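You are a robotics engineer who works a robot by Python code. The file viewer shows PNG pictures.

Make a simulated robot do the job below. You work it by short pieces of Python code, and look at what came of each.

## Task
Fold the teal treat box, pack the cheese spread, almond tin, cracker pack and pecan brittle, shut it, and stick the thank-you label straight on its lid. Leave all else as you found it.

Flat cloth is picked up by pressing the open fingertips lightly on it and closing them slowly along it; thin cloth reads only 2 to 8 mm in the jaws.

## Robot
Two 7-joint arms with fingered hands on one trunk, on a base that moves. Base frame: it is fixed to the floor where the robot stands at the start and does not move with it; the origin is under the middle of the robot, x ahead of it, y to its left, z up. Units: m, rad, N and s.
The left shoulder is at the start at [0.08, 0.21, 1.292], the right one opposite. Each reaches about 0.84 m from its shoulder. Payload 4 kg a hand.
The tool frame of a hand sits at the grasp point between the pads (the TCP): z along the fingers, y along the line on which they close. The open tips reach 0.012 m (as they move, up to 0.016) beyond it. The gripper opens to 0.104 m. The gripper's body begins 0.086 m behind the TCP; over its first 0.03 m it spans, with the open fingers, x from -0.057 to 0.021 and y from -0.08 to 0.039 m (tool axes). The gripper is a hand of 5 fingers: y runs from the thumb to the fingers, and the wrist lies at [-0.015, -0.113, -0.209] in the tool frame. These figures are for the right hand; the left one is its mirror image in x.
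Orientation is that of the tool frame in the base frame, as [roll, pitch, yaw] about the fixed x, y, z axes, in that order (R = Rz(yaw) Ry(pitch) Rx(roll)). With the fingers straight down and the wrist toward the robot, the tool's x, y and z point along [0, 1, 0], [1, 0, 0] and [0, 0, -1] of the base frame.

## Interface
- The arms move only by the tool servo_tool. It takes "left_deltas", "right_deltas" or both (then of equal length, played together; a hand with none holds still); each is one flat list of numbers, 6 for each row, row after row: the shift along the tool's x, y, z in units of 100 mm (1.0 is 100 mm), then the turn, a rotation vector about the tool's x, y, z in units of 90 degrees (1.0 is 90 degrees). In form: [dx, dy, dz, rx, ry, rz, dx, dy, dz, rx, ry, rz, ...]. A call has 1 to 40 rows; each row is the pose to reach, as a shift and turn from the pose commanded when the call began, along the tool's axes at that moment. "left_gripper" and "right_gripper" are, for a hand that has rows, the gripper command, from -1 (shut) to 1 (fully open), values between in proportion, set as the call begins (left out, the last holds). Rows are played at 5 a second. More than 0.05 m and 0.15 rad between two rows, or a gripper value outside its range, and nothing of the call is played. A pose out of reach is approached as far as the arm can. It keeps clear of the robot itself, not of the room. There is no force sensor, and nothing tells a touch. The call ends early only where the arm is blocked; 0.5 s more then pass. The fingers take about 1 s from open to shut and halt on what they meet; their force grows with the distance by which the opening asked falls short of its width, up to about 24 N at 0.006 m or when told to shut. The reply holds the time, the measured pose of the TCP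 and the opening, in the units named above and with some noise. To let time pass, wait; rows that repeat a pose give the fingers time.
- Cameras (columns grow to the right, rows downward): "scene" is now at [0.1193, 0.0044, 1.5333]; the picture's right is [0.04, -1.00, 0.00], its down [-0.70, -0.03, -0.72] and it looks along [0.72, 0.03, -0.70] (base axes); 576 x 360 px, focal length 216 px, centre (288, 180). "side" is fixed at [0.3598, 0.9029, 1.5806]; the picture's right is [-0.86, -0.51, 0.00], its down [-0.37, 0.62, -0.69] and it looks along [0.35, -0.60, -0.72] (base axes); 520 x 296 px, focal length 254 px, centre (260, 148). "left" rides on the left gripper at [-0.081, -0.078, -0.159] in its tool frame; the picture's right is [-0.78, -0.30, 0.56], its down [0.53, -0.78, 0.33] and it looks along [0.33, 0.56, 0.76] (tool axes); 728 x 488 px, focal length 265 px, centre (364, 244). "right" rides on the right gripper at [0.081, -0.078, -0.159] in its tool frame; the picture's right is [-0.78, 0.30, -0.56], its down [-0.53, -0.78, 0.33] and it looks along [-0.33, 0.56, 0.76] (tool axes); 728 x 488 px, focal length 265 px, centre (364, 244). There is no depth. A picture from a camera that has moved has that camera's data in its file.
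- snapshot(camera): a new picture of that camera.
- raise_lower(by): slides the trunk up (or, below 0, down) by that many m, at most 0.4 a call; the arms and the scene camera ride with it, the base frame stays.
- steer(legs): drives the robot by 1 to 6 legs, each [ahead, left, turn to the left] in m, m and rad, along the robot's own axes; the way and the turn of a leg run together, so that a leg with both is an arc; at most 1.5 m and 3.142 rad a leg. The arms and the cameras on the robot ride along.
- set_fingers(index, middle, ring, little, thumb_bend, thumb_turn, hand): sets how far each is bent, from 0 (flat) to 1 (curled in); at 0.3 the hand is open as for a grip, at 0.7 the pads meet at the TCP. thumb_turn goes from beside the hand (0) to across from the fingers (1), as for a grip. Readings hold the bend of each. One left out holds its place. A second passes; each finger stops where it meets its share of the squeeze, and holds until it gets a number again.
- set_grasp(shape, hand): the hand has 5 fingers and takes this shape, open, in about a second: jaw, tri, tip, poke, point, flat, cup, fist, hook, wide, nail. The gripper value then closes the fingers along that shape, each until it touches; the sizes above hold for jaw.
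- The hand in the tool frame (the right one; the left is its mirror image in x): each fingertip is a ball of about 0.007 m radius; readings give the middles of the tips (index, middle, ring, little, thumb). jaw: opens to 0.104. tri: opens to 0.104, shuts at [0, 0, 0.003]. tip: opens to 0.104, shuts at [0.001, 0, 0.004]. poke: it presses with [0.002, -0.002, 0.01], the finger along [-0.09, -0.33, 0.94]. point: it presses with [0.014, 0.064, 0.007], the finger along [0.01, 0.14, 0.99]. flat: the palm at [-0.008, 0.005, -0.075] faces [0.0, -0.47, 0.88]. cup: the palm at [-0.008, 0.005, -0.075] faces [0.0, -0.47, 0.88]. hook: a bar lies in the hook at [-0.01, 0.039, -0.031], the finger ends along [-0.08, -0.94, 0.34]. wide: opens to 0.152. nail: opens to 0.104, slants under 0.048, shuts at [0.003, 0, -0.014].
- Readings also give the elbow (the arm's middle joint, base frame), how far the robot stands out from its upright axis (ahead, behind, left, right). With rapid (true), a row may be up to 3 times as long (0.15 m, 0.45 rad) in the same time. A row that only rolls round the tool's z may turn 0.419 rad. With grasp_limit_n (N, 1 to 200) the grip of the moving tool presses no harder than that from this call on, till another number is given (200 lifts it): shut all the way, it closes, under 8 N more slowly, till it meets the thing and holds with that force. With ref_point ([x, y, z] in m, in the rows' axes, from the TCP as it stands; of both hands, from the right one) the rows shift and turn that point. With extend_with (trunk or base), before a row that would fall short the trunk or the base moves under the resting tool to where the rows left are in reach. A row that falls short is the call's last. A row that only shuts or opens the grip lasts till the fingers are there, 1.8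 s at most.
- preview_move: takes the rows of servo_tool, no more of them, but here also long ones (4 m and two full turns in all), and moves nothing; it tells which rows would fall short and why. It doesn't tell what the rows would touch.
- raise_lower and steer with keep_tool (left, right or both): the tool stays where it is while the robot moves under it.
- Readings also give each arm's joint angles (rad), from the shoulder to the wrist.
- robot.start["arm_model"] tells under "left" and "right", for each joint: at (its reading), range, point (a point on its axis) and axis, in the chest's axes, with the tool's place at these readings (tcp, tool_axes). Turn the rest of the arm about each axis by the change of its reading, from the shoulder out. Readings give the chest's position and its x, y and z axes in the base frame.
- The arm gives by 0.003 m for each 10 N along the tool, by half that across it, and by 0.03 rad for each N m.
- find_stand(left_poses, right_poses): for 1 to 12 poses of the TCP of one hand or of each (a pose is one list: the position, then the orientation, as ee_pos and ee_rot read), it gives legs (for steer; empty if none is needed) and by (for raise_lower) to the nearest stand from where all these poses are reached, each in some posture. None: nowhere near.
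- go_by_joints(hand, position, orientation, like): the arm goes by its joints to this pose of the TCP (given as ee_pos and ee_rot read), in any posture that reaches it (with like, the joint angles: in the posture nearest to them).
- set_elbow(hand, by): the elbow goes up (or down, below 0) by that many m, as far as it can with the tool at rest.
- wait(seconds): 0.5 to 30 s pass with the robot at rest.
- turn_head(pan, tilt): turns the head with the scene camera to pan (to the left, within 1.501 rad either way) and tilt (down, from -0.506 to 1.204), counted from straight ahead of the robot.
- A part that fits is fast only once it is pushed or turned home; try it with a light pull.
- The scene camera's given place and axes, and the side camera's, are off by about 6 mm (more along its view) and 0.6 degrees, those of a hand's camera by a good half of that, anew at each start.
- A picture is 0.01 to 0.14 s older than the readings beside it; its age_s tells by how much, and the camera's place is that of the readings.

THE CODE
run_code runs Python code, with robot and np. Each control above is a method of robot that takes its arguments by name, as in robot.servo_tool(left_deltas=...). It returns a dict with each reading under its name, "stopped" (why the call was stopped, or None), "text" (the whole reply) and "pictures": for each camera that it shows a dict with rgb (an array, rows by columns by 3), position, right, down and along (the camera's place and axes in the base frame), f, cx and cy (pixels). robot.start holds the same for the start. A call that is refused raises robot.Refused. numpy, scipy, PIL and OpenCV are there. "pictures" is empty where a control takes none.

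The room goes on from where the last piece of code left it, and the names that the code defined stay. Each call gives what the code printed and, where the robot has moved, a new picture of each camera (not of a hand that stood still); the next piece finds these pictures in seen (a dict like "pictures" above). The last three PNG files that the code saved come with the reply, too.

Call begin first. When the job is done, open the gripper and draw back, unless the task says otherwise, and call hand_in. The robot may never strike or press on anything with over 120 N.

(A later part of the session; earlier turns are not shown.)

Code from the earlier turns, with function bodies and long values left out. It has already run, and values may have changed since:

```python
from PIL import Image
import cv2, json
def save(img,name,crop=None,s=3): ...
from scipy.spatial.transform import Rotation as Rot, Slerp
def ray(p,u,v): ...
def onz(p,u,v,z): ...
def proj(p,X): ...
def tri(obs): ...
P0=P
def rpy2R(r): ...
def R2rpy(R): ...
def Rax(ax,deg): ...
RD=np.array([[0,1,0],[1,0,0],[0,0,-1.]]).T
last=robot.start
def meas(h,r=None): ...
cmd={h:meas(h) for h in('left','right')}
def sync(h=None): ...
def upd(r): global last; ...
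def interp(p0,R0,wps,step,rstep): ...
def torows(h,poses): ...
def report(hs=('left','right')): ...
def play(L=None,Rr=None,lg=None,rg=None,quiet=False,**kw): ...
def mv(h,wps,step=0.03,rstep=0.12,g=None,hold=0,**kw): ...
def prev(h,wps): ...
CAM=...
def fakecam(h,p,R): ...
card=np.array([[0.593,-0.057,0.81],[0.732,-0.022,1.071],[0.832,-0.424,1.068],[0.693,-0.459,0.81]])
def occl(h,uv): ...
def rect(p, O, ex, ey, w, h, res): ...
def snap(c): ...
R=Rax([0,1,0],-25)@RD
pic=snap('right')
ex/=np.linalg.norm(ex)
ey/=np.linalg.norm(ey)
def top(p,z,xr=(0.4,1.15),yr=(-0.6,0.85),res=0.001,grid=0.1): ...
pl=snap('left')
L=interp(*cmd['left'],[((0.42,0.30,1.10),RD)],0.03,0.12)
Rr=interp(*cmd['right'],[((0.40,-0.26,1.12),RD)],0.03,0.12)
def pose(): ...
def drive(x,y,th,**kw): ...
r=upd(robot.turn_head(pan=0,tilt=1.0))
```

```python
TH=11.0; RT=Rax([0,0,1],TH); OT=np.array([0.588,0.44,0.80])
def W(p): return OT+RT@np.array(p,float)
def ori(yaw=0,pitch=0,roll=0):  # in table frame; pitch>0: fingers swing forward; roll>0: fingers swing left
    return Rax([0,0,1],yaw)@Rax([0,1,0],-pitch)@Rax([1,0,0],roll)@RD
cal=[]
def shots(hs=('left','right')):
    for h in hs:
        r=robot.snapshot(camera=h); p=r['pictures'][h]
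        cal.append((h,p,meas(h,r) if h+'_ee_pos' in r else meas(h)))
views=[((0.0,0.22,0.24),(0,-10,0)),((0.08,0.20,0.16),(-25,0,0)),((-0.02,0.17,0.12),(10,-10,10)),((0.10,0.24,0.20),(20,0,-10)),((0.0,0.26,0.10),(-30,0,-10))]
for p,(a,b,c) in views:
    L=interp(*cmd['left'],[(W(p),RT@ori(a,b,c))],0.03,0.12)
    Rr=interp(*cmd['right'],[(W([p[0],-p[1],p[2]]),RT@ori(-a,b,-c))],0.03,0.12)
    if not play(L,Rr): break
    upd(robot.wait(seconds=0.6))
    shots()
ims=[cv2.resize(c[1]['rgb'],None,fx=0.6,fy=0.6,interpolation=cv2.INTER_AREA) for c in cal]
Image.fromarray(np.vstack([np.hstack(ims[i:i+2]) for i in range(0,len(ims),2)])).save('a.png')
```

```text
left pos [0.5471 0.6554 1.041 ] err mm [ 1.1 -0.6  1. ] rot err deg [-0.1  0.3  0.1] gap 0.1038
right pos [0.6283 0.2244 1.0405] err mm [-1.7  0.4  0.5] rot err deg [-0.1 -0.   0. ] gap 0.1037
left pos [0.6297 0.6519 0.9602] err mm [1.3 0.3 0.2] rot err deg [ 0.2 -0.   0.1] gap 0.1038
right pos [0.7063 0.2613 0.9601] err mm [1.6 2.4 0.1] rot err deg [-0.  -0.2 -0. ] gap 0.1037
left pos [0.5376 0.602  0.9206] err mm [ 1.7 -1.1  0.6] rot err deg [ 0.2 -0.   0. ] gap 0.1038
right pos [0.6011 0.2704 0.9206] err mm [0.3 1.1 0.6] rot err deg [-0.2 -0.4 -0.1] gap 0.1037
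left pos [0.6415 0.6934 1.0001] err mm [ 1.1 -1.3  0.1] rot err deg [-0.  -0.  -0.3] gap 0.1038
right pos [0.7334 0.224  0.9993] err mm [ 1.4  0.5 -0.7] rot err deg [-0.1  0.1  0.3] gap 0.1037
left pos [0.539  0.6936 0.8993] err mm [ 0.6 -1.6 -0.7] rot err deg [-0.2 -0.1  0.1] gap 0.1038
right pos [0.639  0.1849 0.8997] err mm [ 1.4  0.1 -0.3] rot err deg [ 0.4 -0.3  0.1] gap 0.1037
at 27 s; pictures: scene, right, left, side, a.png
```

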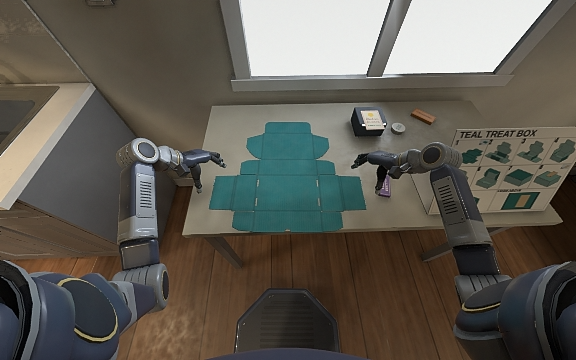

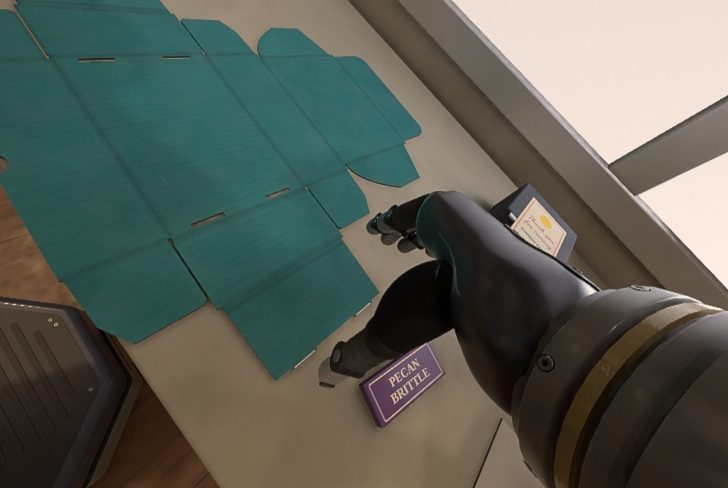

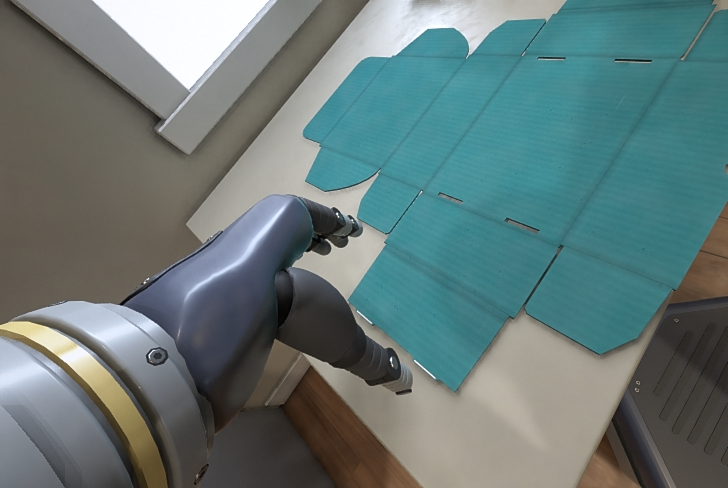

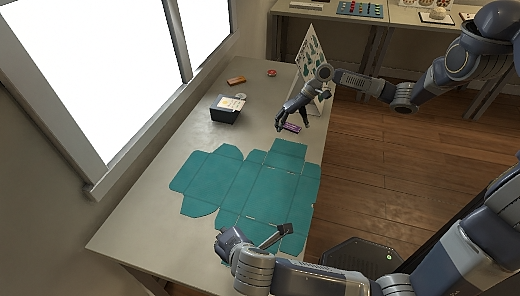

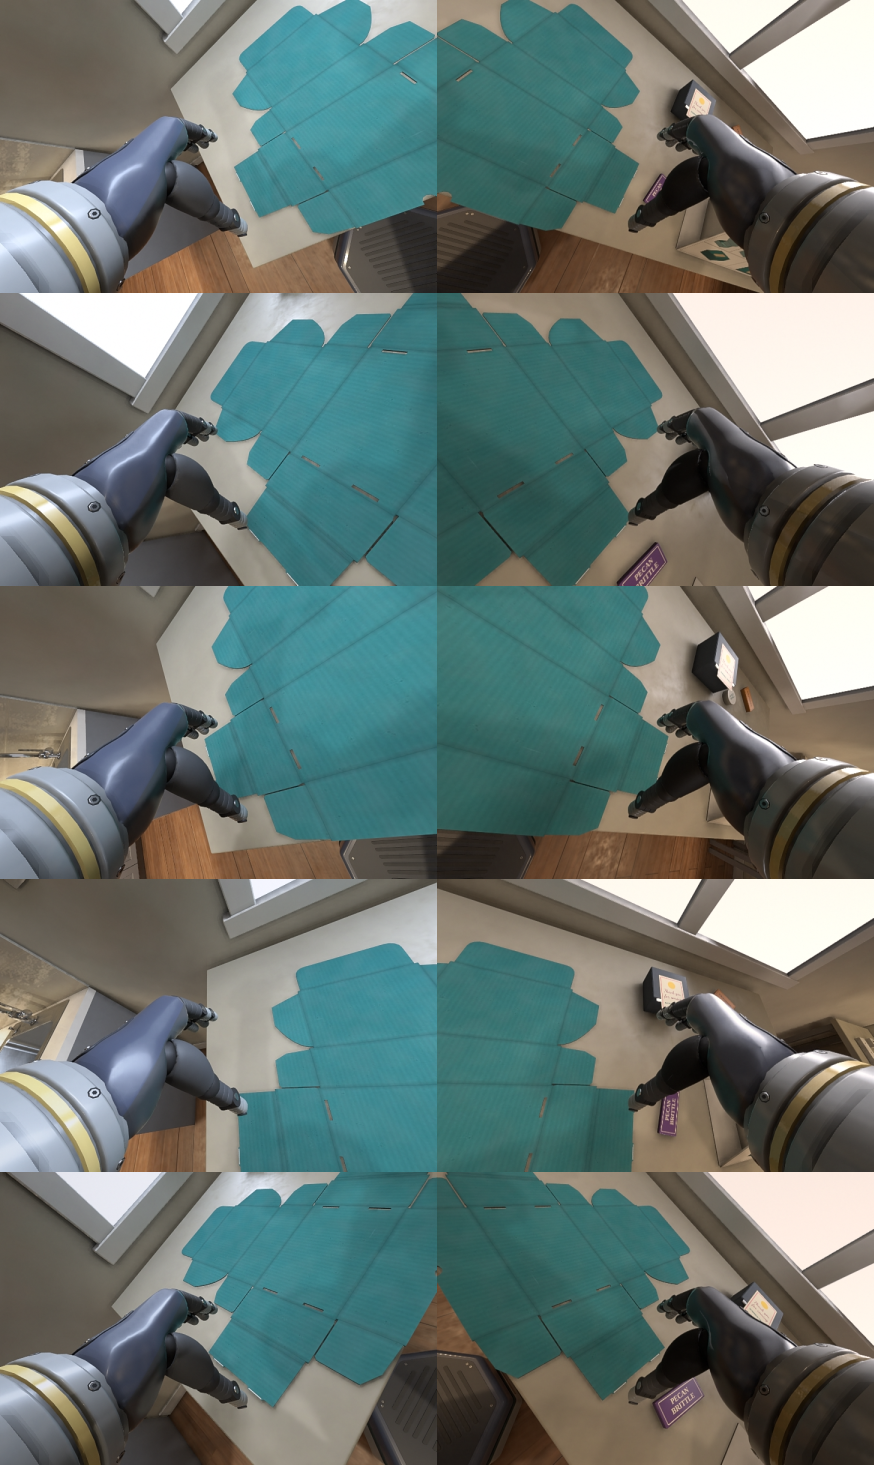

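```python
def toT(p):
    q=dict(p); q['position']=RT.T@(np.array(p['position'])-OT)
    for k in('right','down','along'): q[k]=RT.T@np.array(p[k])
    return q
calT=[(h,toT(p)) for h,p,_ in cal]
XR=(-0.19,0.41);YR=(-0.33,0.33)
a=top(calT[0][1],0.004,XR,YR,0.0005,0.05);b=top(calT[1][1],0.004,XR,YR,0.0005,0.05)
m=a.copy();m[:,660:]=b[:,660:]
Image.fromarray(m).save('a.png')
a=top(calT[8][1],0.004,XR,YR,0.0005,0.05);b=top(calT[9][1],0.004,XR,YR,0.0005,0.05)
m=a.copy();m[:,660:]=b[:,660:]
Image.fromarray(m).save('b.png')
print(robot.snapshot(camera='left').keys())
```

```text
dict_keys(['stopped', 'text', 'taken', 'pictures'])
at 27 s; pictures: a.png, b.png
```

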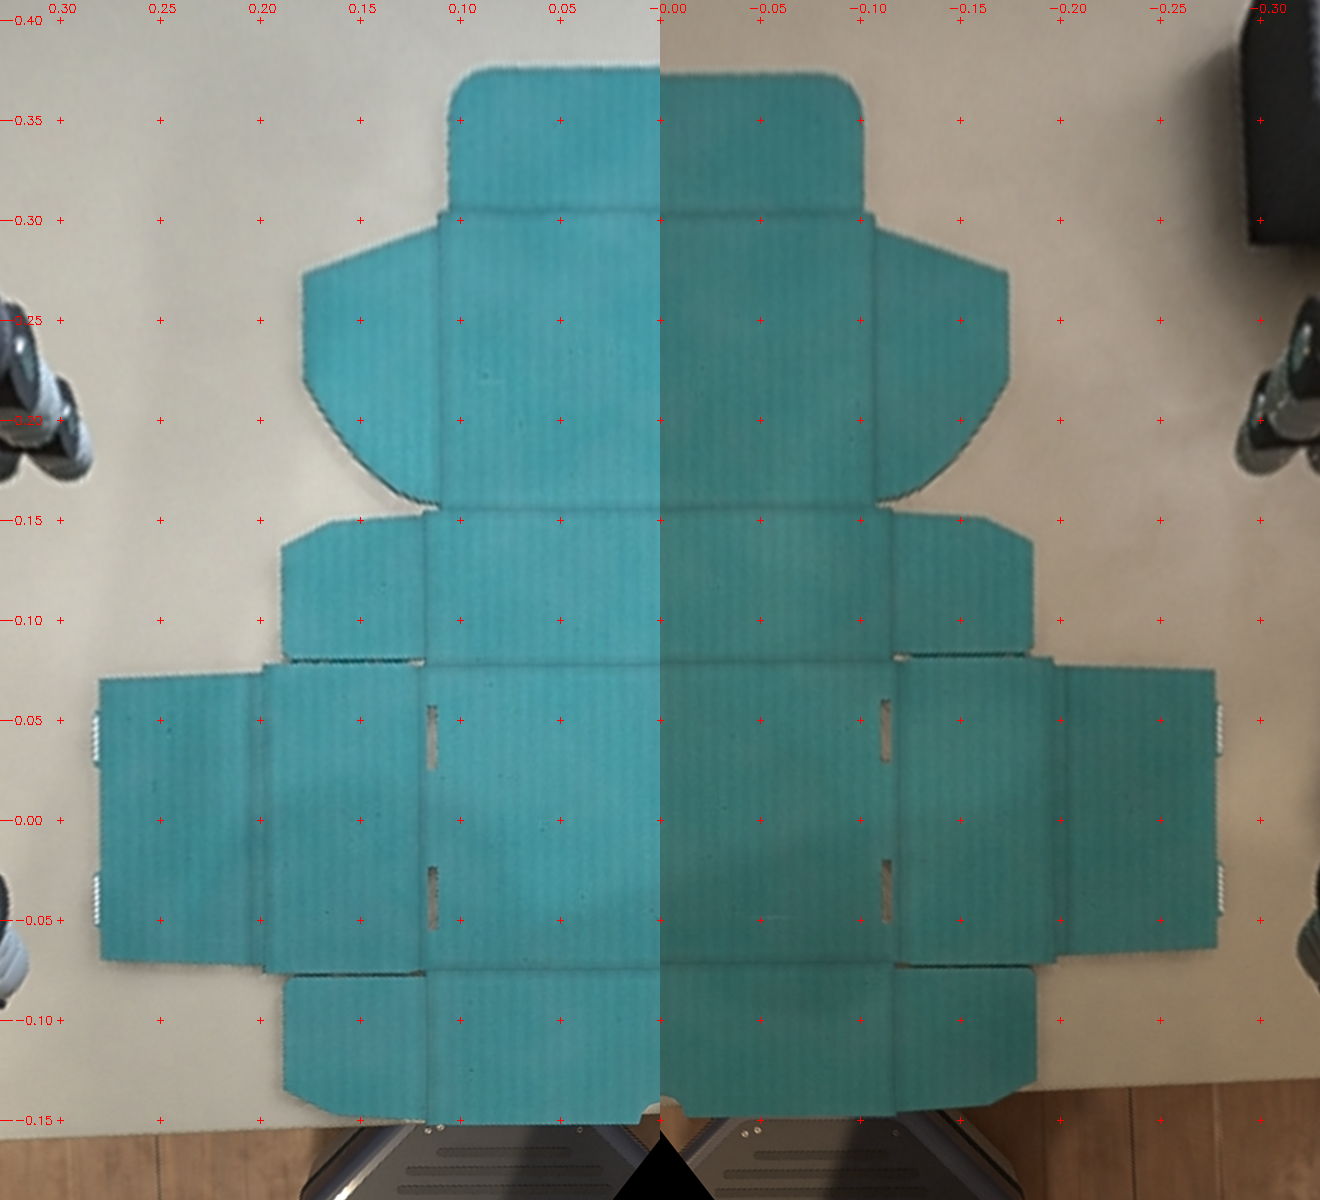

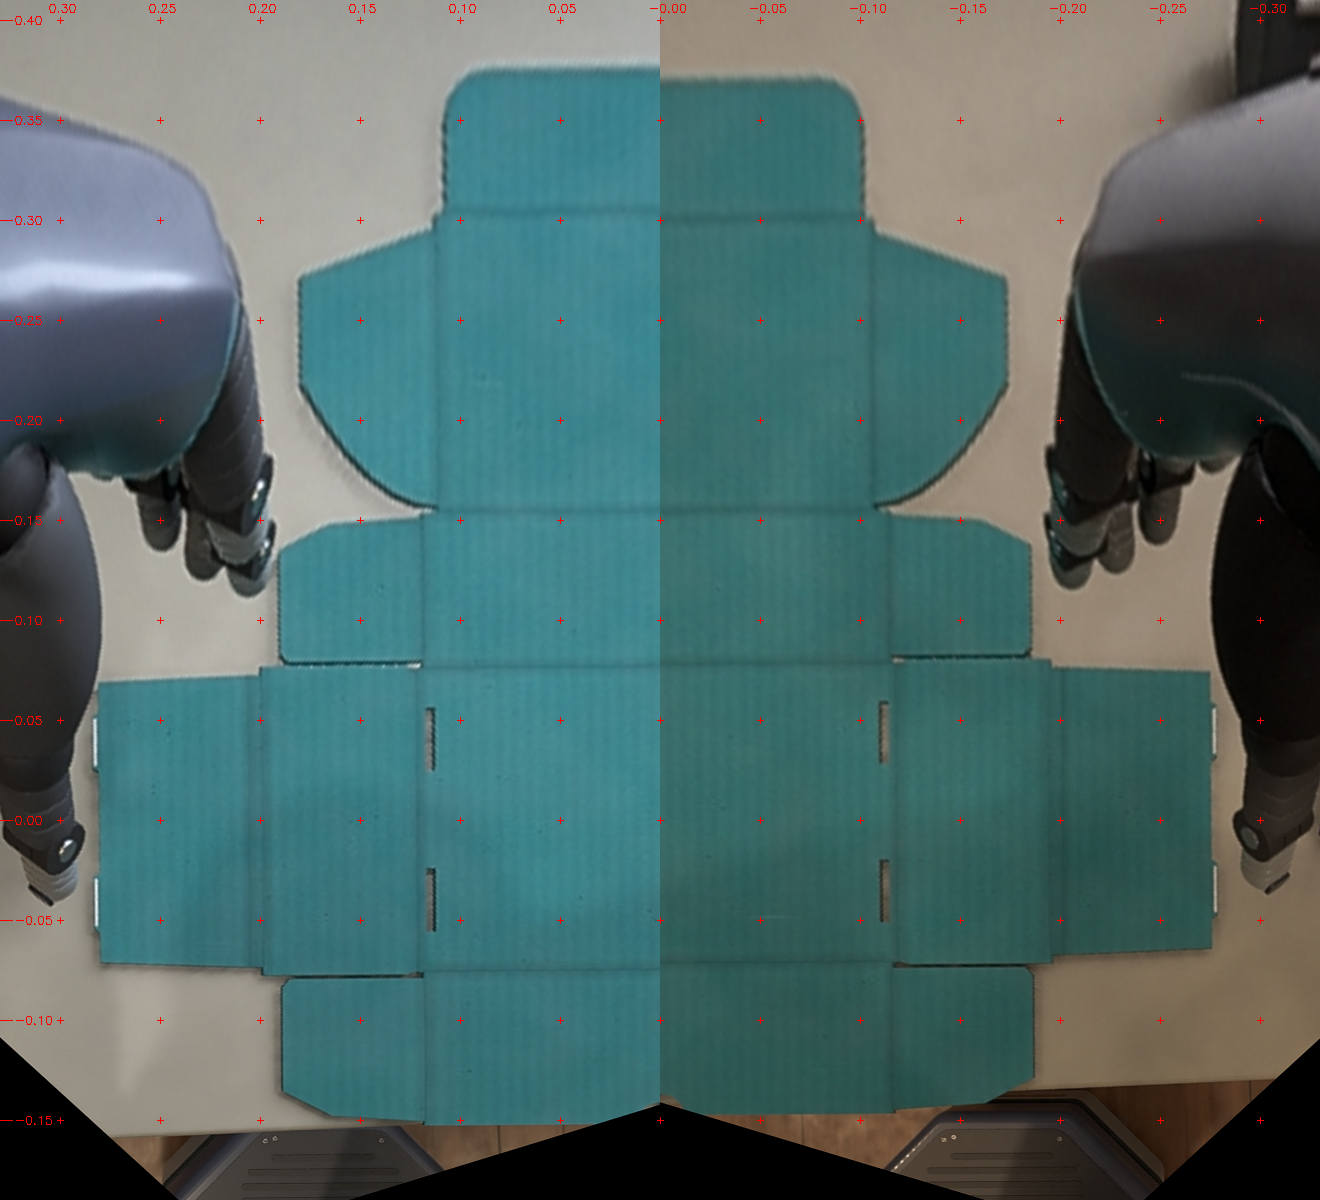

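```python
from scipy.optimize import least_squares
def teal(im):
    im=im.astype(np.float32); return (im[...,1]-im[...,0])/(im[...,1]+im[...,0]+8)
pts=[(303,273),(303,380),(282,547),(100,680),(101,960),(284,1090),(432,737),(433,898),(264,665),(264,972),(439,222),(460,80),(425,508),
(1008,273),(1009,378),(1033,541),(1215,670),(1217,947),(1036,1080),(886,730),(887,890),(1054,658),(1056,962),(874,222),(850,85),(890,506)]
recs=[top(p,0.004,XR,YR,0.0005,0) for h,p in calT]
tl=[cv2.GaussianBlur(np.clip(teal(r)/0.25,0,1),(0,0),1.5) for r in recs]
def px2T(u,v): return np.array([XR[1]-v*0.0005,YR[1]-u*0.0005,0.004])
obs=[]
for j,(u,v) in enumerate(pts):
    ref=0 if u<660 else 1
    hw=42 if j in(6,7,19,20) else 26
    T=tl[ref][v-hw:v+hw+1,u-hw:u+hw+1]
    for i,(h,p) in enumerate(calT):
        s=20
        win=tl[i][v-hw-s:v+hw+s+1,u-hw-s:u+hw+s+1]
        if (recs[i][v-hw:v+hw,u-hw:u+hw].sum(2)==0).any(): continue
        M=cv2.matchTemplate(win,T,cv2.TM_CCOEFF_NORMED)
        _,mx,_,(a,b)=cv2.minMaxLoc(M)
        if mx<(0.85 if hw==42 else 0.95) or min(a,b)==0 or max(a,b)==2*s: continue
        da=(M[b,a-1]-M[b,a+1])/(2*(M[b,a-1]-2*M[b,a]+M[b,a+1]));db=(M[b-1,a]-M[b+1,a])/(2*(M[b-1,a]-2*M[b,a]+M[b+1,a]))
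        uv=proj(p,px2T(u+a+da-s,v+b+db-s))
        obs.append((i,j,uv))
print(len(obs))
def corr(p,x):
    M=np.stack([p['right'],p['down'],p['along']],1)
    U,_,Vt=np.linalg.svd(M);M=U@Vt
    M2=M@Rot.from_rotvec(x[3:6]).as_matrix()
    q=dict(p);q['position']=p['position']+M@x[:3];q['right'],q['down'],q['along']=M2.T
    return q
nP=len(pts);nV=len(calT)
def res(x):
    cx={'left':x[:6],'right':x[6:12]};X=x[12:12+3*nP].reshape(-1,3);V=x[12+3*nP:].reshape(-1,6)
    cs=[corr(p,cx[h]+V[i]) for i,(h,p) in enumerate(calT)]
    r=[(proj(cs[i],X[j])-uv)/0.4 for i,j,uv in obs]
    sg=np.array([.003]*3+[.006]*3)
    return np.concatenate(r+[x[:6]/sg,x[6:12]/sg,(V/np.array([.0005]*3+[.002]*3)).ravel()])
x0=np.concatenate([np.zeros(12),np.array([px2T(*q) for q in pts]).ravel(),np.zeros(6*nV)])
sol=least_squares(res,x0,loss='soft_l1',x_scale=0.001,max_nfev=40)
print(np.sqrt(np.mean(sol.fun[:2*len(obs)]**2))*0.4)
print(sol.x[:6],sol.x[6:12])
X=sol.x[12:12+3*nP].reshape(-1,3)
for j in range(nP): print(pts[j],X[j],sum(o[1]==j for o in obs))
print(sol.x[12+3*nP:].reshape(-1,6))
```

```text
155
0.16739937817700964
[-0.0013 -0.0008 -0.0006 -0.005   0.0006  0.0015] [ 0.0001  0.003  -0.0051  0.0026  0.0015  0.0008]
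(303, 273) [0.273  0.181  0.0023] 6
(303, 380) [0.2205 0.181  0.0018] 7
(282, 547) [0.136  0.1912 0.0022] 8
(100, 680) [0.0692 0.2823 0.0029] 3
(101, 960) [-0.0716  0.2817  0.0028] 2
(284, 1090) [-0.1367  0.1897  0.0022] 3
(432, 737) [0.0415 0.1156 0.002 ] 8
(433, 898) [-0.0394  0.1147  0.002 ] 5
(264, 665) [0.0772 0.2003 0.0017] 7
(264, 972) [-0.0774  0.1998  0.0021] 4
(439, 222) [0.2994 0.1129 0.0014] 8
(460, 80) [0.369  0.1026 0.0026] 7
(425, 508) [0.157  0.1199 0.0001] 8
(1008, 273) [ 0.275  -0.1742  0.0025] 6
(1009, 378) [ 0.2216 -0.1748  0.0026] 8
(1033, 541) [ 0.1387 -0.1866  0.0031] 8
(1215, 670) [ 0.0734 -0.2788  0.0028] 3
(1217, 947) [-0.0672 -0.2799  0.0015] 2
(1036, 1080) [-0.1341 -0.1884  0.0017] 3
(886, 730) [ 0.0434 -0.112   0.0017] 8
(887, 890) [-0.0375 -0.1126  0.0018] 5
(1054, 658) [ 0.0799 -0.1975  0.0023] 7
(1056, 962) [-0.0747 -0.1985  0.0019] 4
(874, 222) [ 0.3013 -0.1063  0.0022] 9
(850, 85) [ 0.3705 -0.094   0.0027] 8
(890, 506) [ 0.1571 -0.1153  0.0017] 8
[[ 0.0003 -0.0001  0.0006 -0.0014 -0.001  -0.0008]
 [-0.0001 -0.0001  0.0002 -0.0001 -0.0005  0.001 ]
 [-0.0001  0.     -0.0011  0.0013 -0.0001 -0.0006]
 [ 0.0002  0.0001  0.0001  0.0014  0.0016 -0.0005]
 [-0.0002 -0.0003  0.0007  0.0002 -0.0006  0.0005]
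 [ 0.0001 -0.0001  0.0001 -0.0007  0.0007  0.0006]
 [ 0.0001  0.0002 -0.0002 -0.0012  0.0004  0.0008]
 [-0.0002 -0.0001  0.      0.0008 -0.0015 -0.0004]
 [-0.      0.0001 -0.0002  0.0005  0.0016  0.0003]
 [-0.0001  0.0002 -0.0006 -0.0009 -0.     -0.0004]]
at 27 s; pictures: none, as the robot has not moved
```

```python
CX={'left':sol.x[:6].copy(),'right':sol.x[6:12].copy(),'scene':np.zeros(6),'side':np.zeros(6)}
OTold,RTold=OT.copy(),RT.copy()
OT=W([0.0012,0.0012,0.0]);TH=11.37;RT=Rax([0,0,1],TH)
Xb=(RT.T@((RTold@X.T).T+OTold-OT).T).T
def meas(h,r=None):
    r=r or last
    return RT.T@(np.array(r[h+'_ee_pos'])-OT),RT.T@rpy2R(r[h+'_ee_rot'])
for h in cmd: cmd[h]=(RT.T@(cmd[h][0]-OTold-(OT-OTold)),RT.T@cmd[h][1])
def snap(c):
    r=robot.snapshot(camera=c); return corr(toT(r['pictures'][c]),CX[c])
def sp(c): return corr(toT(seen[c]),CX[c])
def tips(h):
    p,R=meas(h); return p+np.array(last[h+'_fingertips'])@R.T
def fing(h,**k):
    r=upd(robot.set_fingers(hand=h,**k)); return r
def shape(h,s):
    r=upd(robot.set_grasp(shape=s,hand=h)); return r
report()
def both(Lw,Rw,step=0.03,rstep=0.12,**kw):
    return play(interp(*cmd['left'],Lw,step,rstep) if Lw else None,interp(*cmd['right'],Rw,step,rstep) if Rw else None,**kw)
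both([((0.0,0.14,0.17),ori(-25,0,0))],[((0.03,-0.07,0.17),ori(0,0,0))])
FT={}
for b in [0,0.1,0.2,0.3,0.4,0.5,0.6,0.7,0.8,0.9,1.0]:
    r=fing('right',index=b,middle=b,ring=b,little=b,thumb_bend=0.0,thumb_turn=0.0)
    FT[b]=np.array(r['right_fingertips']);print(b,r['right_bend'],FT[b][:4].tolist())
    if b in(0,0.3,0.6,1.0): FT[('im',b)]=snap('left')
print(FT[1.0][4])
Image.fromarray(np.vstack([np.hstack([FT[('im',a)]['rgb'],FT[('im',b)]['rgb']]) for a,b in((0,0.3),(0.6,1.0))])).save('a.png')
```

```text
left pos [0.0011 0.2569 0.0996] err mm [ 0.7 -1.9 -0.4] rot err deg [-0.3  0.1  0.2] gap 0.1038
right pos [-0.0011 -0.2615  0.1001] err mm [ 1.8 -0.3  0.1] rot err deg [ 0.3 -0.3 -0.2] gap 0.1037
left pos [0.0028 0.1384 0.17  ] err mm [ 2.8 -1.6 -0. ] rot err deg [-0.2  0.   0.2] gap 0.1038
right pos [ 0.0318 -0.0726  0.1711] err mm [ 1.8 -2.6  1.1] rot err deg [ 0.  -0.1  0.2] gap 0.1037
0 [0.18, 0.06, 0.0, 0.1, 0.08, 0.68] [[0.0092, 0.0731, -0.0047], [-0.0103, 0.0981, -0.0135], [-0.0334, 0.0977, -0.0234], [-0.0509, 0.07, -0.0291]]
0.1 [0.09, 0.1, 0.1, 0.11, 0.04, 0.35] [[0.0084, 0.0859, -0.0136], [-0.0105, 0.093, -0.0077], [-0.0311, 0.0876, -0.0129], [-0.0502, 0.0698, -0.0299]]
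0.2 [0.21, 0.2, 0.2, 0.21, 0.15, 0.03] [[0.0073, 0.0711, -0.0028], [-0.0109, 0.0759, -0.0001], [-0.0288, 0.0734, -0.0048], [-0.046, 0.0639, -0.0244]]
0.3 [0.31, 0.3, 0.3, 0.3, 0.0, 0.05] [[0.0055, 0.0563, 0.0033], [-0.0107, 0.0592, 0.0038], [-0.028, 0.0602, -0.0003], [-0.0441, 0.0571, -0.0193]]
0.4 [0.28, 0.4, 0.4, 0.39, 0.0, 0.05] [[0.0066, 0.0612, 0.002], [-0.0108, 0.0458, 0.0041], [-0.0279, 0.046, -0.0005], [-0.0427, 0.0483, -0.015]]
0.5 [0.35, 0.5, 0.5, 0.4, 0.0, 0.05] [[0.0062, 0.0494, 0.0063], [-0.01, 0.0322, 0.0044], [-0.028, 0.0333, -0.0002], [-0.0443, 0.0453, -0.0141]]
0.6 [0.42, 0.6, 0.6, 0.46, 0.0, 0.05] [[0.0065, 0.0389, 0.0087], [-0.0116, 0.0202, 0.004], [-0.0279, 0.02, 0.0003], [-0.0451, 0.039, -0.0116]]
0.7 [0.59, 0.7, 0.69, 0.54, 0.0, 0.05] [[0.0056, 0.0142, 0.0075], [-0.011, 0.0072, 0.0037], [-0.028, 0.0078, 0.0008], [-0.0423, 0.0249, -0.0093]]
0.8 [0.71, 0.79, 0.79, 0.61, 0.0, 0.05] [[0.0056, 0.006, 0.003], [-0.0102, -0.0094, -0.0134], [-0.0247, -0.0102, -0.0156], [-0.0407, 0.0164, -0.0091]]
0.9 [0.78, 0.88, 0.88, 0.7, 0.0, 0.05] [[0.0046, -0.01, -0.0092], [-0.0095, -0.0146, -0.0365], [-0.0235, -0.0177, -0.0387], [-0.0366, 0.0062, -0.0111]]
1.0 [0.85, 0.99, 0.98, 0.77, 0.0, 0.05] [[0.0035, -0.0176, -0.0268], [-0.0097, -0.01, -0.0545], [-0.0234, -0.0143, -0.0595], [-0.0364, -0.0097, -0.0176]]
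[ 0.1077 -0.0469 -0.0899]
at 43 s; pictures: scene, right, left, side, a.png
```

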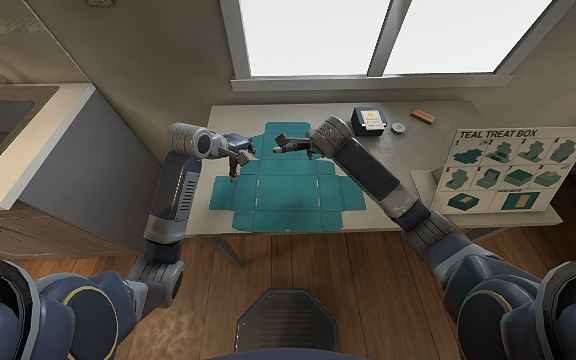

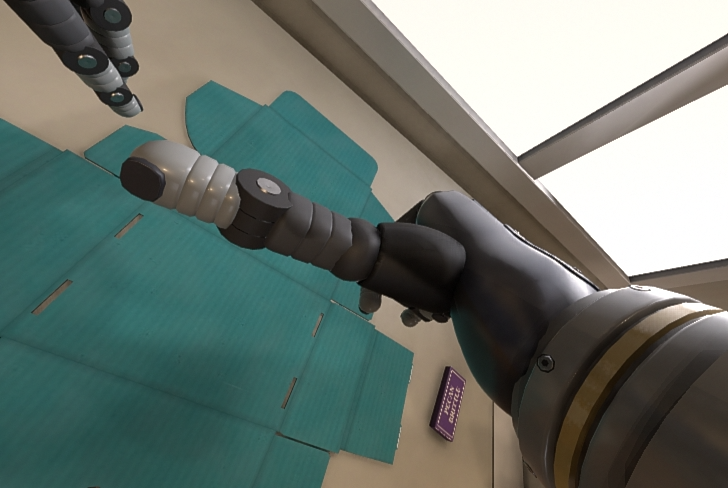

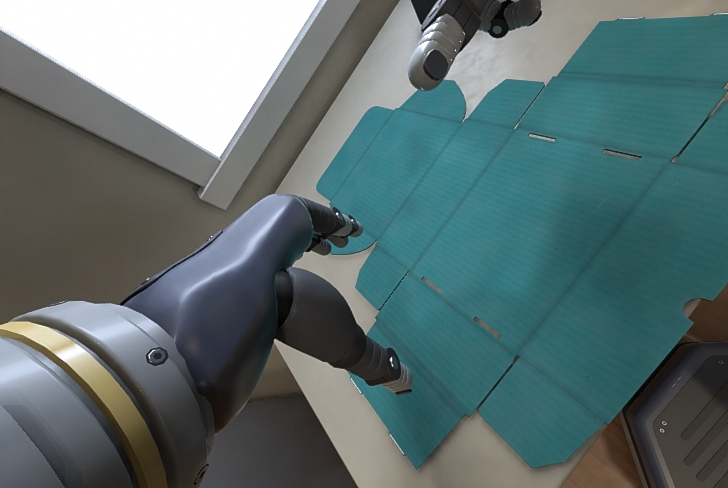

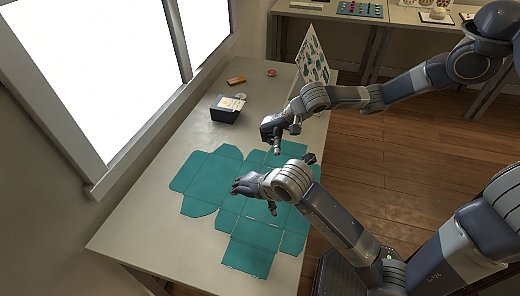

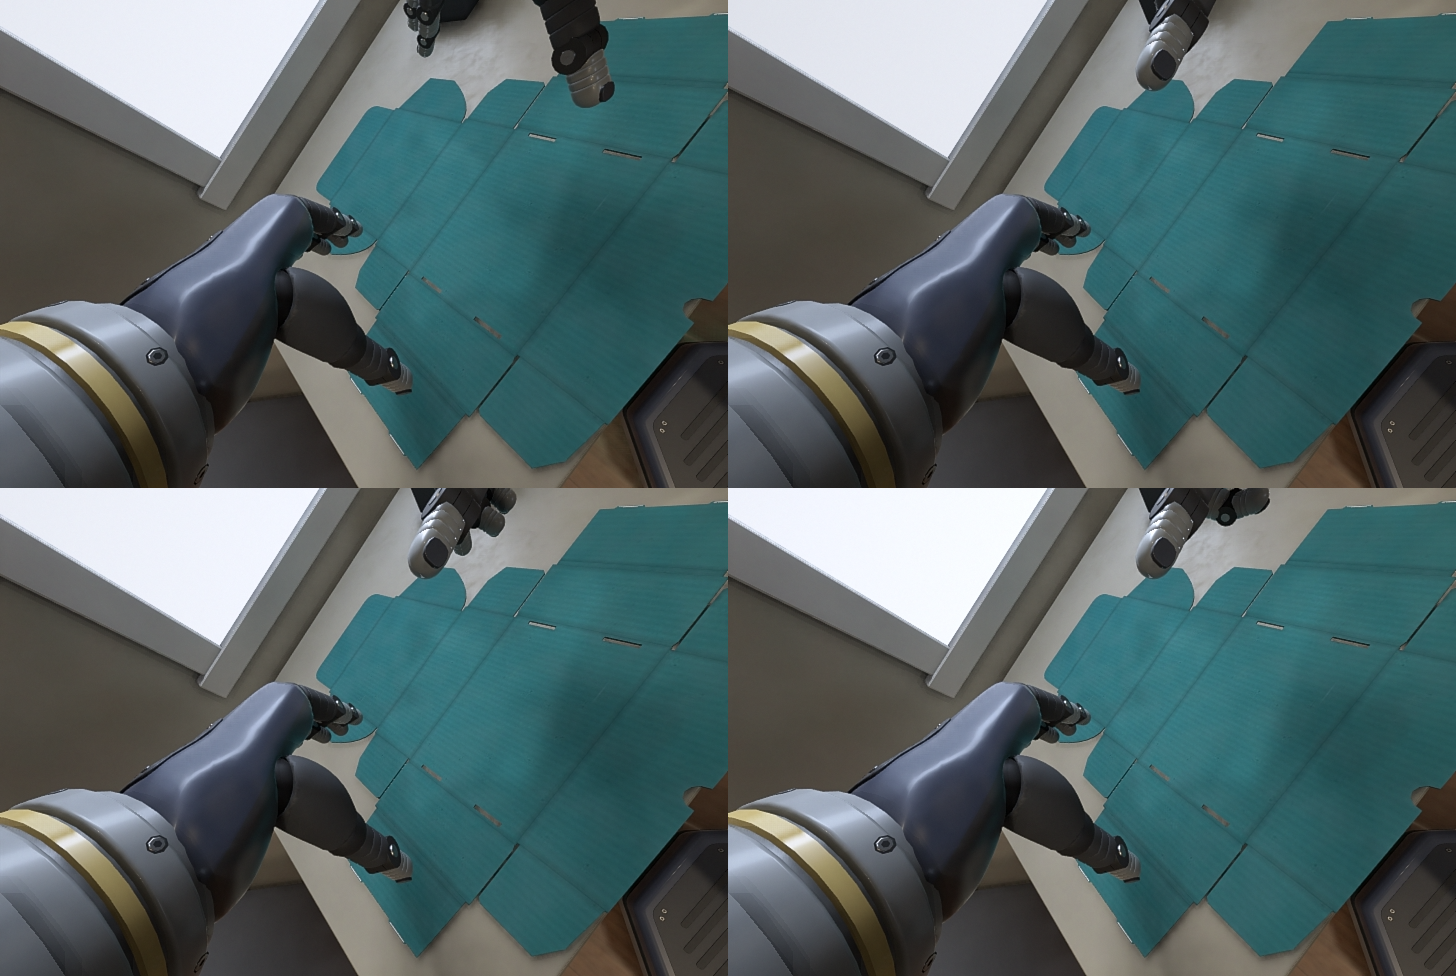

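```python
shape('right','jaw')
R=ori(-35,0,-50)
pR=np.array([0.06,-0.10,0.12])
pL=np.array([0.12,0.04,0.12])
c=fakecam('left',pL,R);print(c['position'],c['along'],proj(c,pR+np.array([[0,0,0],[0.06,0,0],[-0.06,0,0],[0,0,0.12],[-0.05,0,0.12]])))
for R,pL in [(ori(-20,0,-50),(0.15,0.04,0.12)),(ori(0,0,-50),(0.15,0.04,0.12)),(ori(0,15,-60),(0.15,0.04,0.15)),(ori(0,0,-60),(0.15,0.03,0.17))]:
    c=fakecam('left',np.array(pL),R);print(c['position'],c['along'],proj(c,pR+np.array([[0,0,0],[0.06,0,0],[-0.06,0,0],[0,0,0.12],[-0.05,0,0.12]])).round().tolist())
```

```text
[0.0961 0.1419 0.2843] [ 0.2465 -0.6243 -0.7413] [[496.1913 241.151 ]
 [444.7729 207.7718]
 [553.7148 278.4934]
 [606.544  127.4944]
 [688.3447 166.553 ]]
[0.1006 0.1322 0.2843] [ 0.3997 -0.5393 -0.7413] [[553.0, 300.0], [497.0, 251.0], [621.0, 361.0], [724.0, 197.0], [848.0, 265.0]]
[0.072  0.1097 0.2843] [ 0.56   -0.3701 -0.7413] [[583.0, 371.0], [530.0, 297.0], [660.0, 476.0], [844.0, 291.0], [1074.0, 444.0]]
[0.0359 0.1372 0.2744] [ 0.7132 -0.4932 -0.4982] [[553.0, 388.0], [497.0, 327.0], [639.0, 481.0], [692.0, 276.0], [838.0, 354.0]]
[0.072  0.1272 0.3196] [ 0.56   -0.4932 -0.6658] [[501.0, 398.0], [467.0, 333.0], [547.0, 484.0], [650.0, 351.0], [741.0, 453.0]]
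at 44 s; pictures: scene, right, side
```

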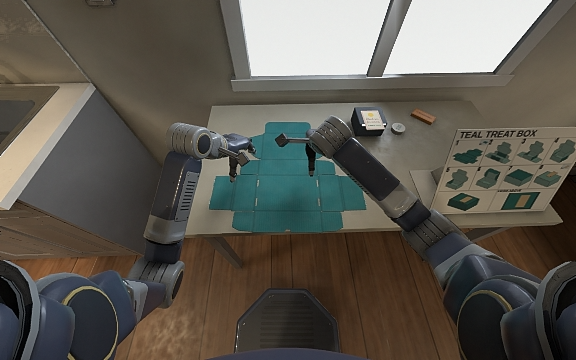

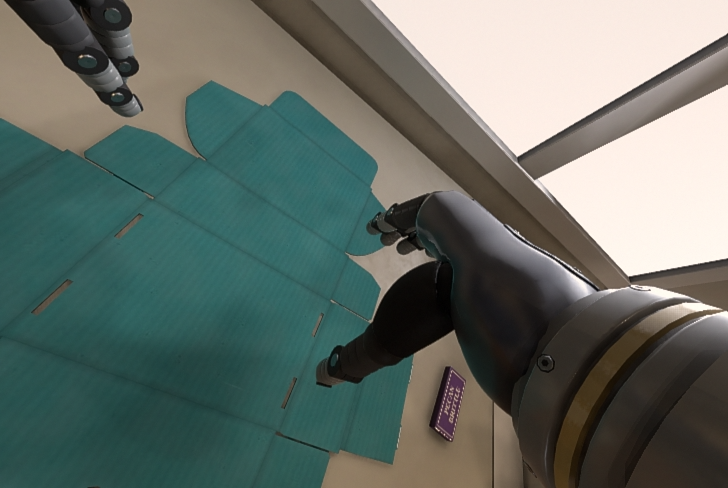

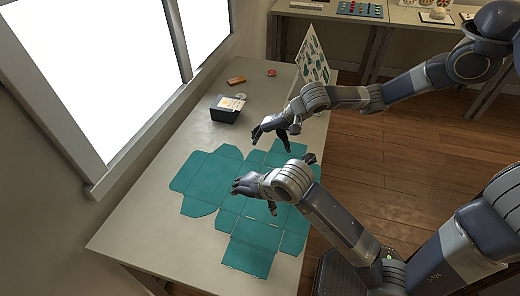

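```python
RR=ori(0,0,0);pR=np.array([0.06,-0.10,0.12])
RL=ori(-65,35,0)
cam=np.array([0.06,0.11,0.19])
pL=cam-RL@CAM['left'][0]
c=fakecam('left',pL,RL);print(pL,c['position'],c['along'],proj(c,pR+np.array([[0,0,0],[0.06,0,0],[-0.06,0,0],[0,0,0.12],[-0.05,0,0.12]])).round().tolist())
prev('left',[(pL,RL)])
```

```text
[0.199  0.0037 0.1045] [0.06 0.11 0.19] [ 0.6772 -0.6714 -0.3014] [[573.0, 110.0], [478.0, 159.0], [731.0, 27.0], [473.0, -110.0], [611.0, -282.0]]
left hand would fall short: row 1 (row 1: joint 4 at its end (1 is at the shoulder); short by 0.015 m and 0.052 rad; the last pose is in reach with the trunk moved by -0.05 m; with extend_with the robot looks for a place from which the rows are in reach)
left fingertips at the last pose, as now bent (base frame): [[0.809, 0.441, 0.936], [0.823, 0.45, 0.936], [0.836, 0.461, 0.94], [0.84, 0.48, 0.954], [0.757, 0.522, 0.87]]
at 46 s; pictures: scene, side
```

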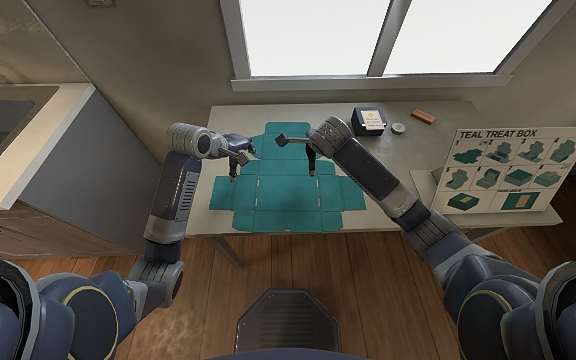

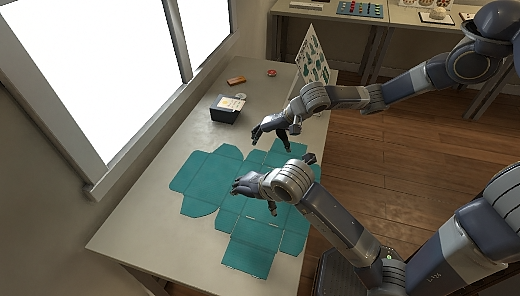

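```python
RR=ori(0,0,75);pR=np.array([0.04,-0.05,0.11])
RL=ori(0,-15,-20)
cam=np.array([-0.02,0.02,0.33])
pL=cam-RL@CAM['left'][0]
c=fakecam('left',pL,RL);print(pL,c['position'],c['along'],proj(c,pR+np.array([[0,0,0],[0,0.06,0],[0,-0.06,0],[0,0,-0.12],[0,-0.05,-0.12]])@RR.T).round().tolist())
RL=ori(0,0,-20)
cam=np.array([-0.02,0.02,0.33])
pL=cam-RL@CAM['left'][0]
c=fakecam('left',pL,RL);print(pL,c['position'],c['along'],proj(c,pR+np.array([[0,0,0],[0,0.06,0],[0,-0.06,0],[0,0,-0.12],[0,-0.05,-0.12]])@RR.T).round().tolist())
RL=ori(-20,0,-25)
cam=np.array([-0.02,0.02,0.33])
pL=cam-RL@CAM['left'][0]
c=fakecam('left',pL,RL);print(pL,c['position'],c['along'],proj(c,pR+np.array([[0,0,0],[0,0.06,0],[0,-0.06,0],[0,0,-0.12],[0,-0.05,-0.12]])@RR.T).round().tolist())
AM=robot.start['arm_model']
def fk(h,q,full=False):
    m=AM[h];R=np.eye(3);t=np.zeros(3);pts=[];axs=[]
    for i in range(7):
        a=np.array(m['axis'][i]);a=a/np.linalg.norm(a);p=np.array(m['point'][i])
        pts.append(R@p+t);axs.append(R@a)
        th=q[i]-m['at'][i];K=np.array([[0,-a[2],a[1]],[a[2],0,-a[0]],[-a[1],a[0],0]])
        Ri=np.eye(3)+np.sin(th)*K+(1-np.cos(th))*K@K
        t=R@(p-Ri@p)+t;R=R@Ri
    p=R@np.array(m['tcp'])+t;Rt=R@np.array(m['tool_axes']).T
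    return (p,Rt,np.array(pts),np.array(axs)) if full else (p,Rt)
def chest():
    return RT.T@(np.array(last['chest position'])-OT),RT.T@np.array(last['chest axes']).T
for h in cmd:
    p,R=fk(h,last[h+'_joint angles']);c0,C=chest();print(c0+C@p,meas(h)[0])
print(chest())
```

```text
[0.0095 0.0417 0.1387] [-0.02  0.02  0.33] [ 0.3269  0.0502 -0.9438] [[460.0, 221.0], [429.0, 165.0], [497.0, 287.0], [621.0, 142.0], [673.0, 200.0]]
[0.058  0.0417 0.1529] [-0.02  0.02  0.33] [ 0.56    0.0502 -0.827 ] [[494.0, 287.0], [456.0, 231.0], [545.0, 364.0], [661.0, 207.0], [742.0, 267.0]]
[ 0.0554 -0.0008  0.1517] [-0.02  0.02  0.33] [ 0.5187 -0.2123 -0.8283] [[431.0, 287.0], [386.0, 244.0], [490.0, 343.0], [531.0, 189.0], [592.0, 222.0]]
[0.0008 0.1401 0.1724] [0.0031 0.1388 0.17  ]
[ 0.0293 -0.0705  0.1726] [ 0.0307 -0.0711  0.1711]
(array([-0.5076,  0.0019,  0.4933]), array([[ 1.    , -0.0014,  0.0026],
       [ 0.0014,  1.    ,  0.0001],
       [-0.0026, -0.0001,  1.    ]]))
at 46 s; pictures: none, as the robot has not moved
```

```python
both([((0.09,0.04,0.19),ori(-10,0,-30))],[((0.03,-0.04,0.12),ori(0,0,75))])
SH={}
def prof(p,h='right',x=0.006):
    pp,R=meas(h)
    im=rect(p,pp+R@np.array([x,0.13,-0.16]),-R[:,1],R[:,2],0.24,0.19,0.0005).copy()
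    for y in np.arange(-0.10,0.13,0.02):
        for z in np.arange(-0.14,0.03,0.02):
            cv2.drawMarker(im,(int((0.13-y)/0.0005),int((z+0.16)/0.0005)),(255,0,0) if abs(y)>1e-6 or abs(z)>1e-6 else (255,255,0),0,5,1)
    return im
ims=[]
for s in ['jaw','nail','point','poke','flat','hook']:
    shape('right',s);upd(robot.wait(seconds=1.5))
    SH[s]=(last['right_bend'],np.array(last['right_fingertips']));print(s,SH[s][0],SH[s][1].tolist())
    im=prof(snap('left'));cv2.putText(im,s,(5,20),0,0.7,(255,255,0),2);ims.append(im)
Image.fromarray(np.vstack([np.hstack(ims[:3]),np.hstack(ims[3:])])).save('a.png')
```

```text
left pos [0.0928 0.0397 0.1904] err mm [ 2.8 -0.3  0.4] rot err deg [-0.2  0.1  0.1] gap 0.1038
right pos [ 0.0315 -0.0409  0.1196] err mm [ 1.5 -0.9 -0.4] rot err deg [ 0.1  0.  -0. ] gap 0.0968
jaw [0.31, 0.3, 0.3, 0.31, 0.34, 0.97] [[0.0066, 0.0575, 0.0027], [-0.0115, 0.0598, 0.0039], [-0.0264, 0.0588, -0.0003], [-0.0429, 0.0555, -0.0193], [-0.0001, -0.0602, 0.0016]]
nail [0.32, 0.93, 0.95, 0.96, 0.34, 0.97] [[-0.0003, 0.0581, 0.002], [-0.0088, -0.0039, -0.0473], [-0.0258, -0.0066, -0.0551], [-0.036, -0.0084, -0.061], [-0.0001, -0.0602, 0.0016]]
point [0.29, 1.0, 1.0, 1.0, 0.98, 0.87] [[0.0143, 0.063, 0.0], [-0.0091, -0.0076, -0.0571], [-0.025, -0.0093, -0.0634], [-0.037, -0.0101, -0.0665], [0.0173, 0.0297, -0.0273]]
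poke [0.71, 0.93, 0.95, 0.96, 1.0, 1.0] [[0.0022, -0.0009, 0.003], [-0.0091, -0.0041, -0.0472], [-0.0249, -0.0068, -0.0552], [-0.0368, -0.0077, -0.0617], [0.0063, -0.003, -0.0411]]
flat [0.02, 0.0, 0.0, 0.01, 0.7, 0.0] [[0.01, 0.0917, -0.0191], [-0.0107, 0.1058, -0.0196], [-0.0334, 0.0983, -0.0241], [-0.0543, 0.0745, -0.0365], [0.0406, 0.0558, -0.0468]]
hook [0.6, 0.53, 0.57, 0.67, 0.73, 0.13] [[0.0081, 0.0326, -0.0163], [-0.0102, 0.0374, -0.0103], [-0.0293, 0.0305, -0.0149], [-0.047, 0.0203, -0.0295], [0.0497, 0.0488, -0.0416]]
at 67 s; pictures: scene, right, left, side, a.png
```

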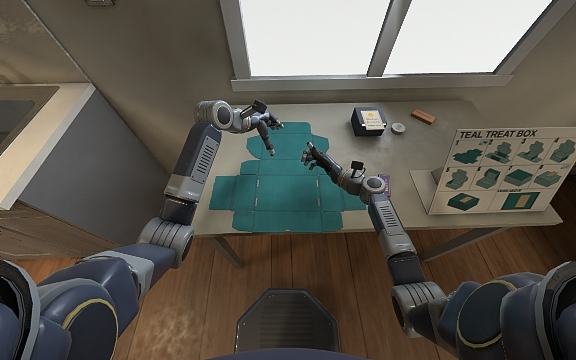

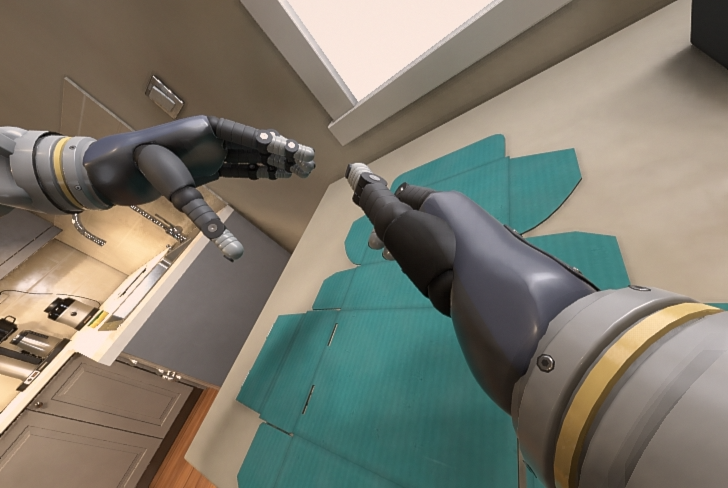

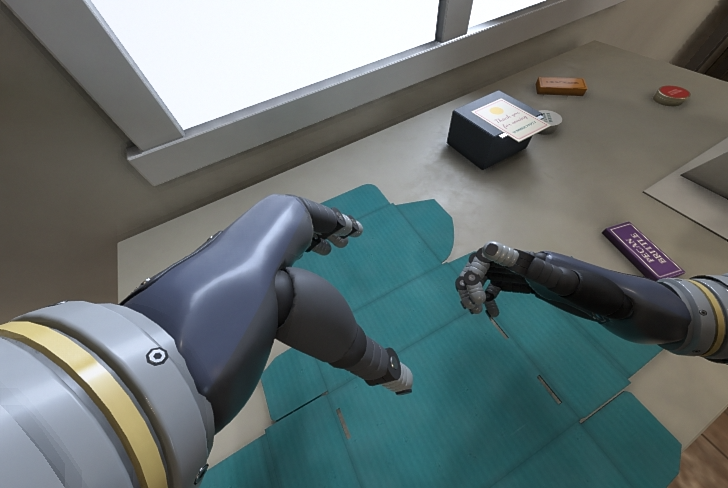

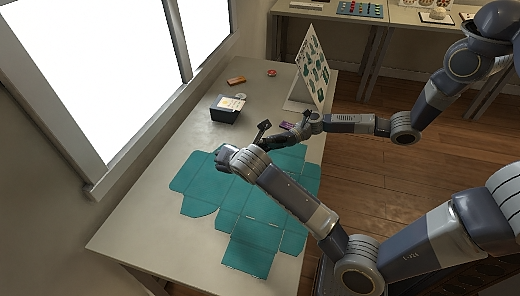

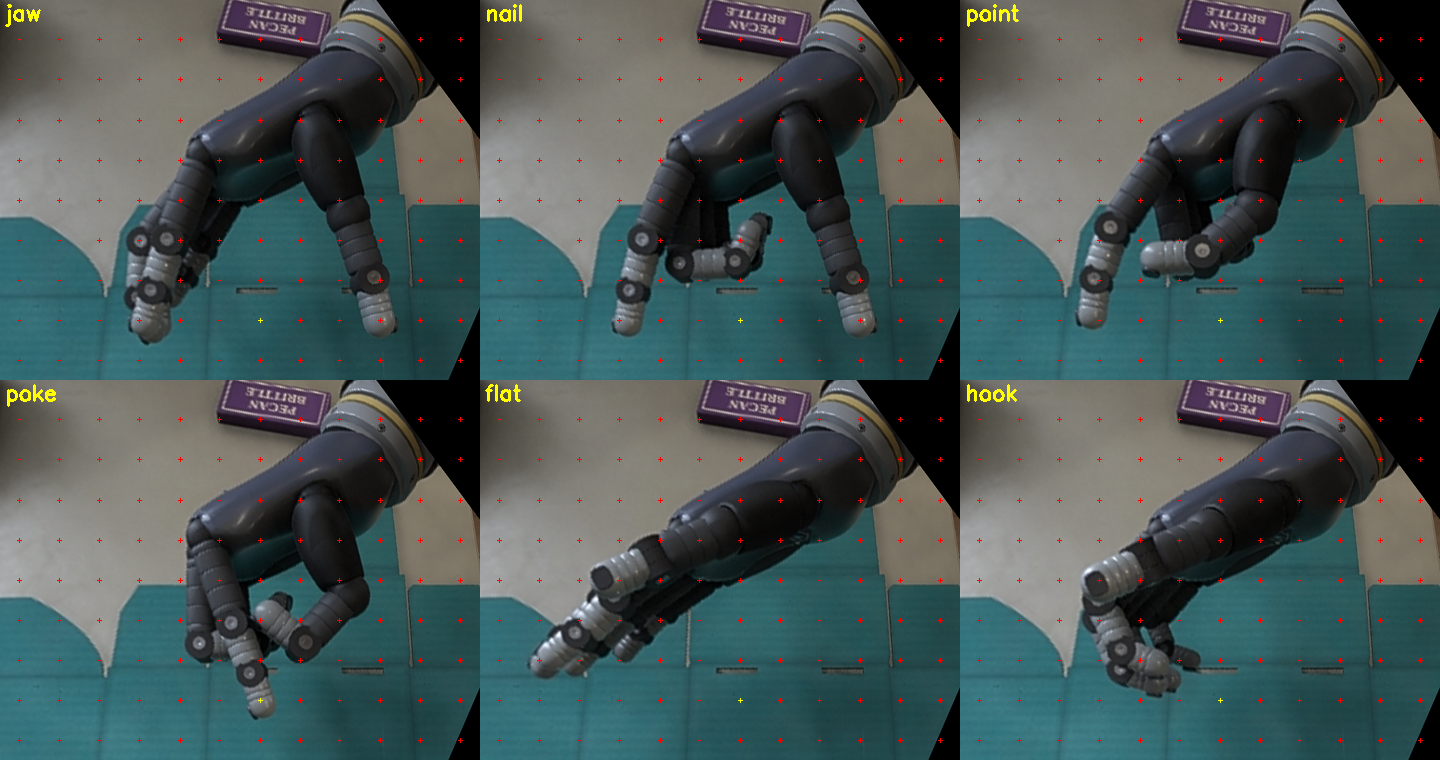

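```python
def grip(h,g,n=3,**kw):
    ps=[cmd[h]]*n
    return play(L=ps,lg=g,quiet=True,**kw) if h=='left' else play(Rr=ps,rg=g,quiet=True,**kw)
def gv(w): return float(np.clip(w/0.104*2-1,-1,1))
ims=[]
shape('right','nail');upd(robot.wait(seconds=1.5))
for s,w in [('nail',0.048),('nail',0.035),('nail',0.02),('nail',0.0),('jaw',0.03),('jaw',0.0)]:
    if last['right_shape']!=s: shape('right',s);upd(robot.wait(seconds=1.5))
    grip('right',gv(w),6)
    SH[(s,w)]=(last['right_bend'],np.array(last['right_fingertips']));print(s,w,last['right_finger_gap'],SH[(s,w)][0],SH[(s,w)][1].tolist())
    p=snap('left');pp,R=meas('right')
    im=rect(p,pp+R@np.array([0.003,0.06,-0.08]),-R[:,1],R[:,2],0.12,0.10,0.00025).copy()
    for y in np.arange(-0.05,0.06,0.01):
        for z in np.arange(-0.07,0.02,0.01):
            cv2.drawMarker(im,(int((0.06-y)/0.00025),int((z+0.08)/0.00025)),(255,0,0) if abs(y)>1e-6 or abs(z)>1e-6 else (255,255,0),0,5,1)
    cv2.putText(im,s+str(w),(5,20),0,0.7,(255,255,0),2);ims.append(im)
Image.fromarray(np.vstack([np.hstack(ims[:3]),np.hstack(ims[3:])])).save('a.png')
```

```text
nail 0.048 0.0486 [0.6, 0.93, 0.95, 0.96, 0.38, 1.0] [[0.0013, 0.031, -0.0139], [-0.0091, -0.0035, -0.0483], [-0.0251, -0.0062, -0.0559], [-0.0371, -0.009, -0.0629], [0.0018, -0.0317, -0.0145]]
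nail 0.035 0.0354 [0.68, 0.93, 0.95, 0.96, 0.47, 1.0] [[0.002, 0.0252, -0.0148], [-0.0091, -0.0035, -0.0483], [-0.0251, -0.0062, -0.0559], [-0.0361, -0.008, -0.0625], [0.001, -0.0246, -0.0148]]
nail 0.02 0.0193 [0.72, 0.93, 0.95, 0.96, 0.5, 1.0] [[0.0025, 0.0178, -0.0138], [-0.0094, -0.0038, -0.0469], [-0.0254, -0.0067, -0.0551], [-0.0361, -0.008, -0.0625], [0.0022, -0.0181, -0.0147]]
nail 0.0 0.0001 [0.77, 0.99, 1.0, 1.0, 0.51, 1.0] [[0.003, 0.0026, -0.0141], [-0.0084, -0.0038, -0.0575], [-0.0255, -0.006, -0.0644], [-0.0372, -0.0063, -0.0689], [0.0021, -0.0071, -0.0146]]
jaw 0.03 0.0296 [0.59, 0.58, 0.59, 0.58, 0.59, 1.0] [[0.0055, 0.0205, 0.0038], [-0.0111, 0.0219, 0.0043], [-0.0274, 0.0236, -0.0003], [-0.0432, 0.0246, -0.0115], [-0.0002, -0.0218, 0.0027]]
jaw 0.0 0.0 [0.7, 0.71, 0.71, 0.71, 0.74, 1.0] [[0.0076, 0.003, 0.0043], [-0.0102, 0.0018, 0.0038], [-0.0282, 0.003, 0.0], [-0.0422, 0.0063, -0.0126], [-0.0015, 0.0003, 0.0004]]
at 86 s; pictures: scene, right, side, a.png
```

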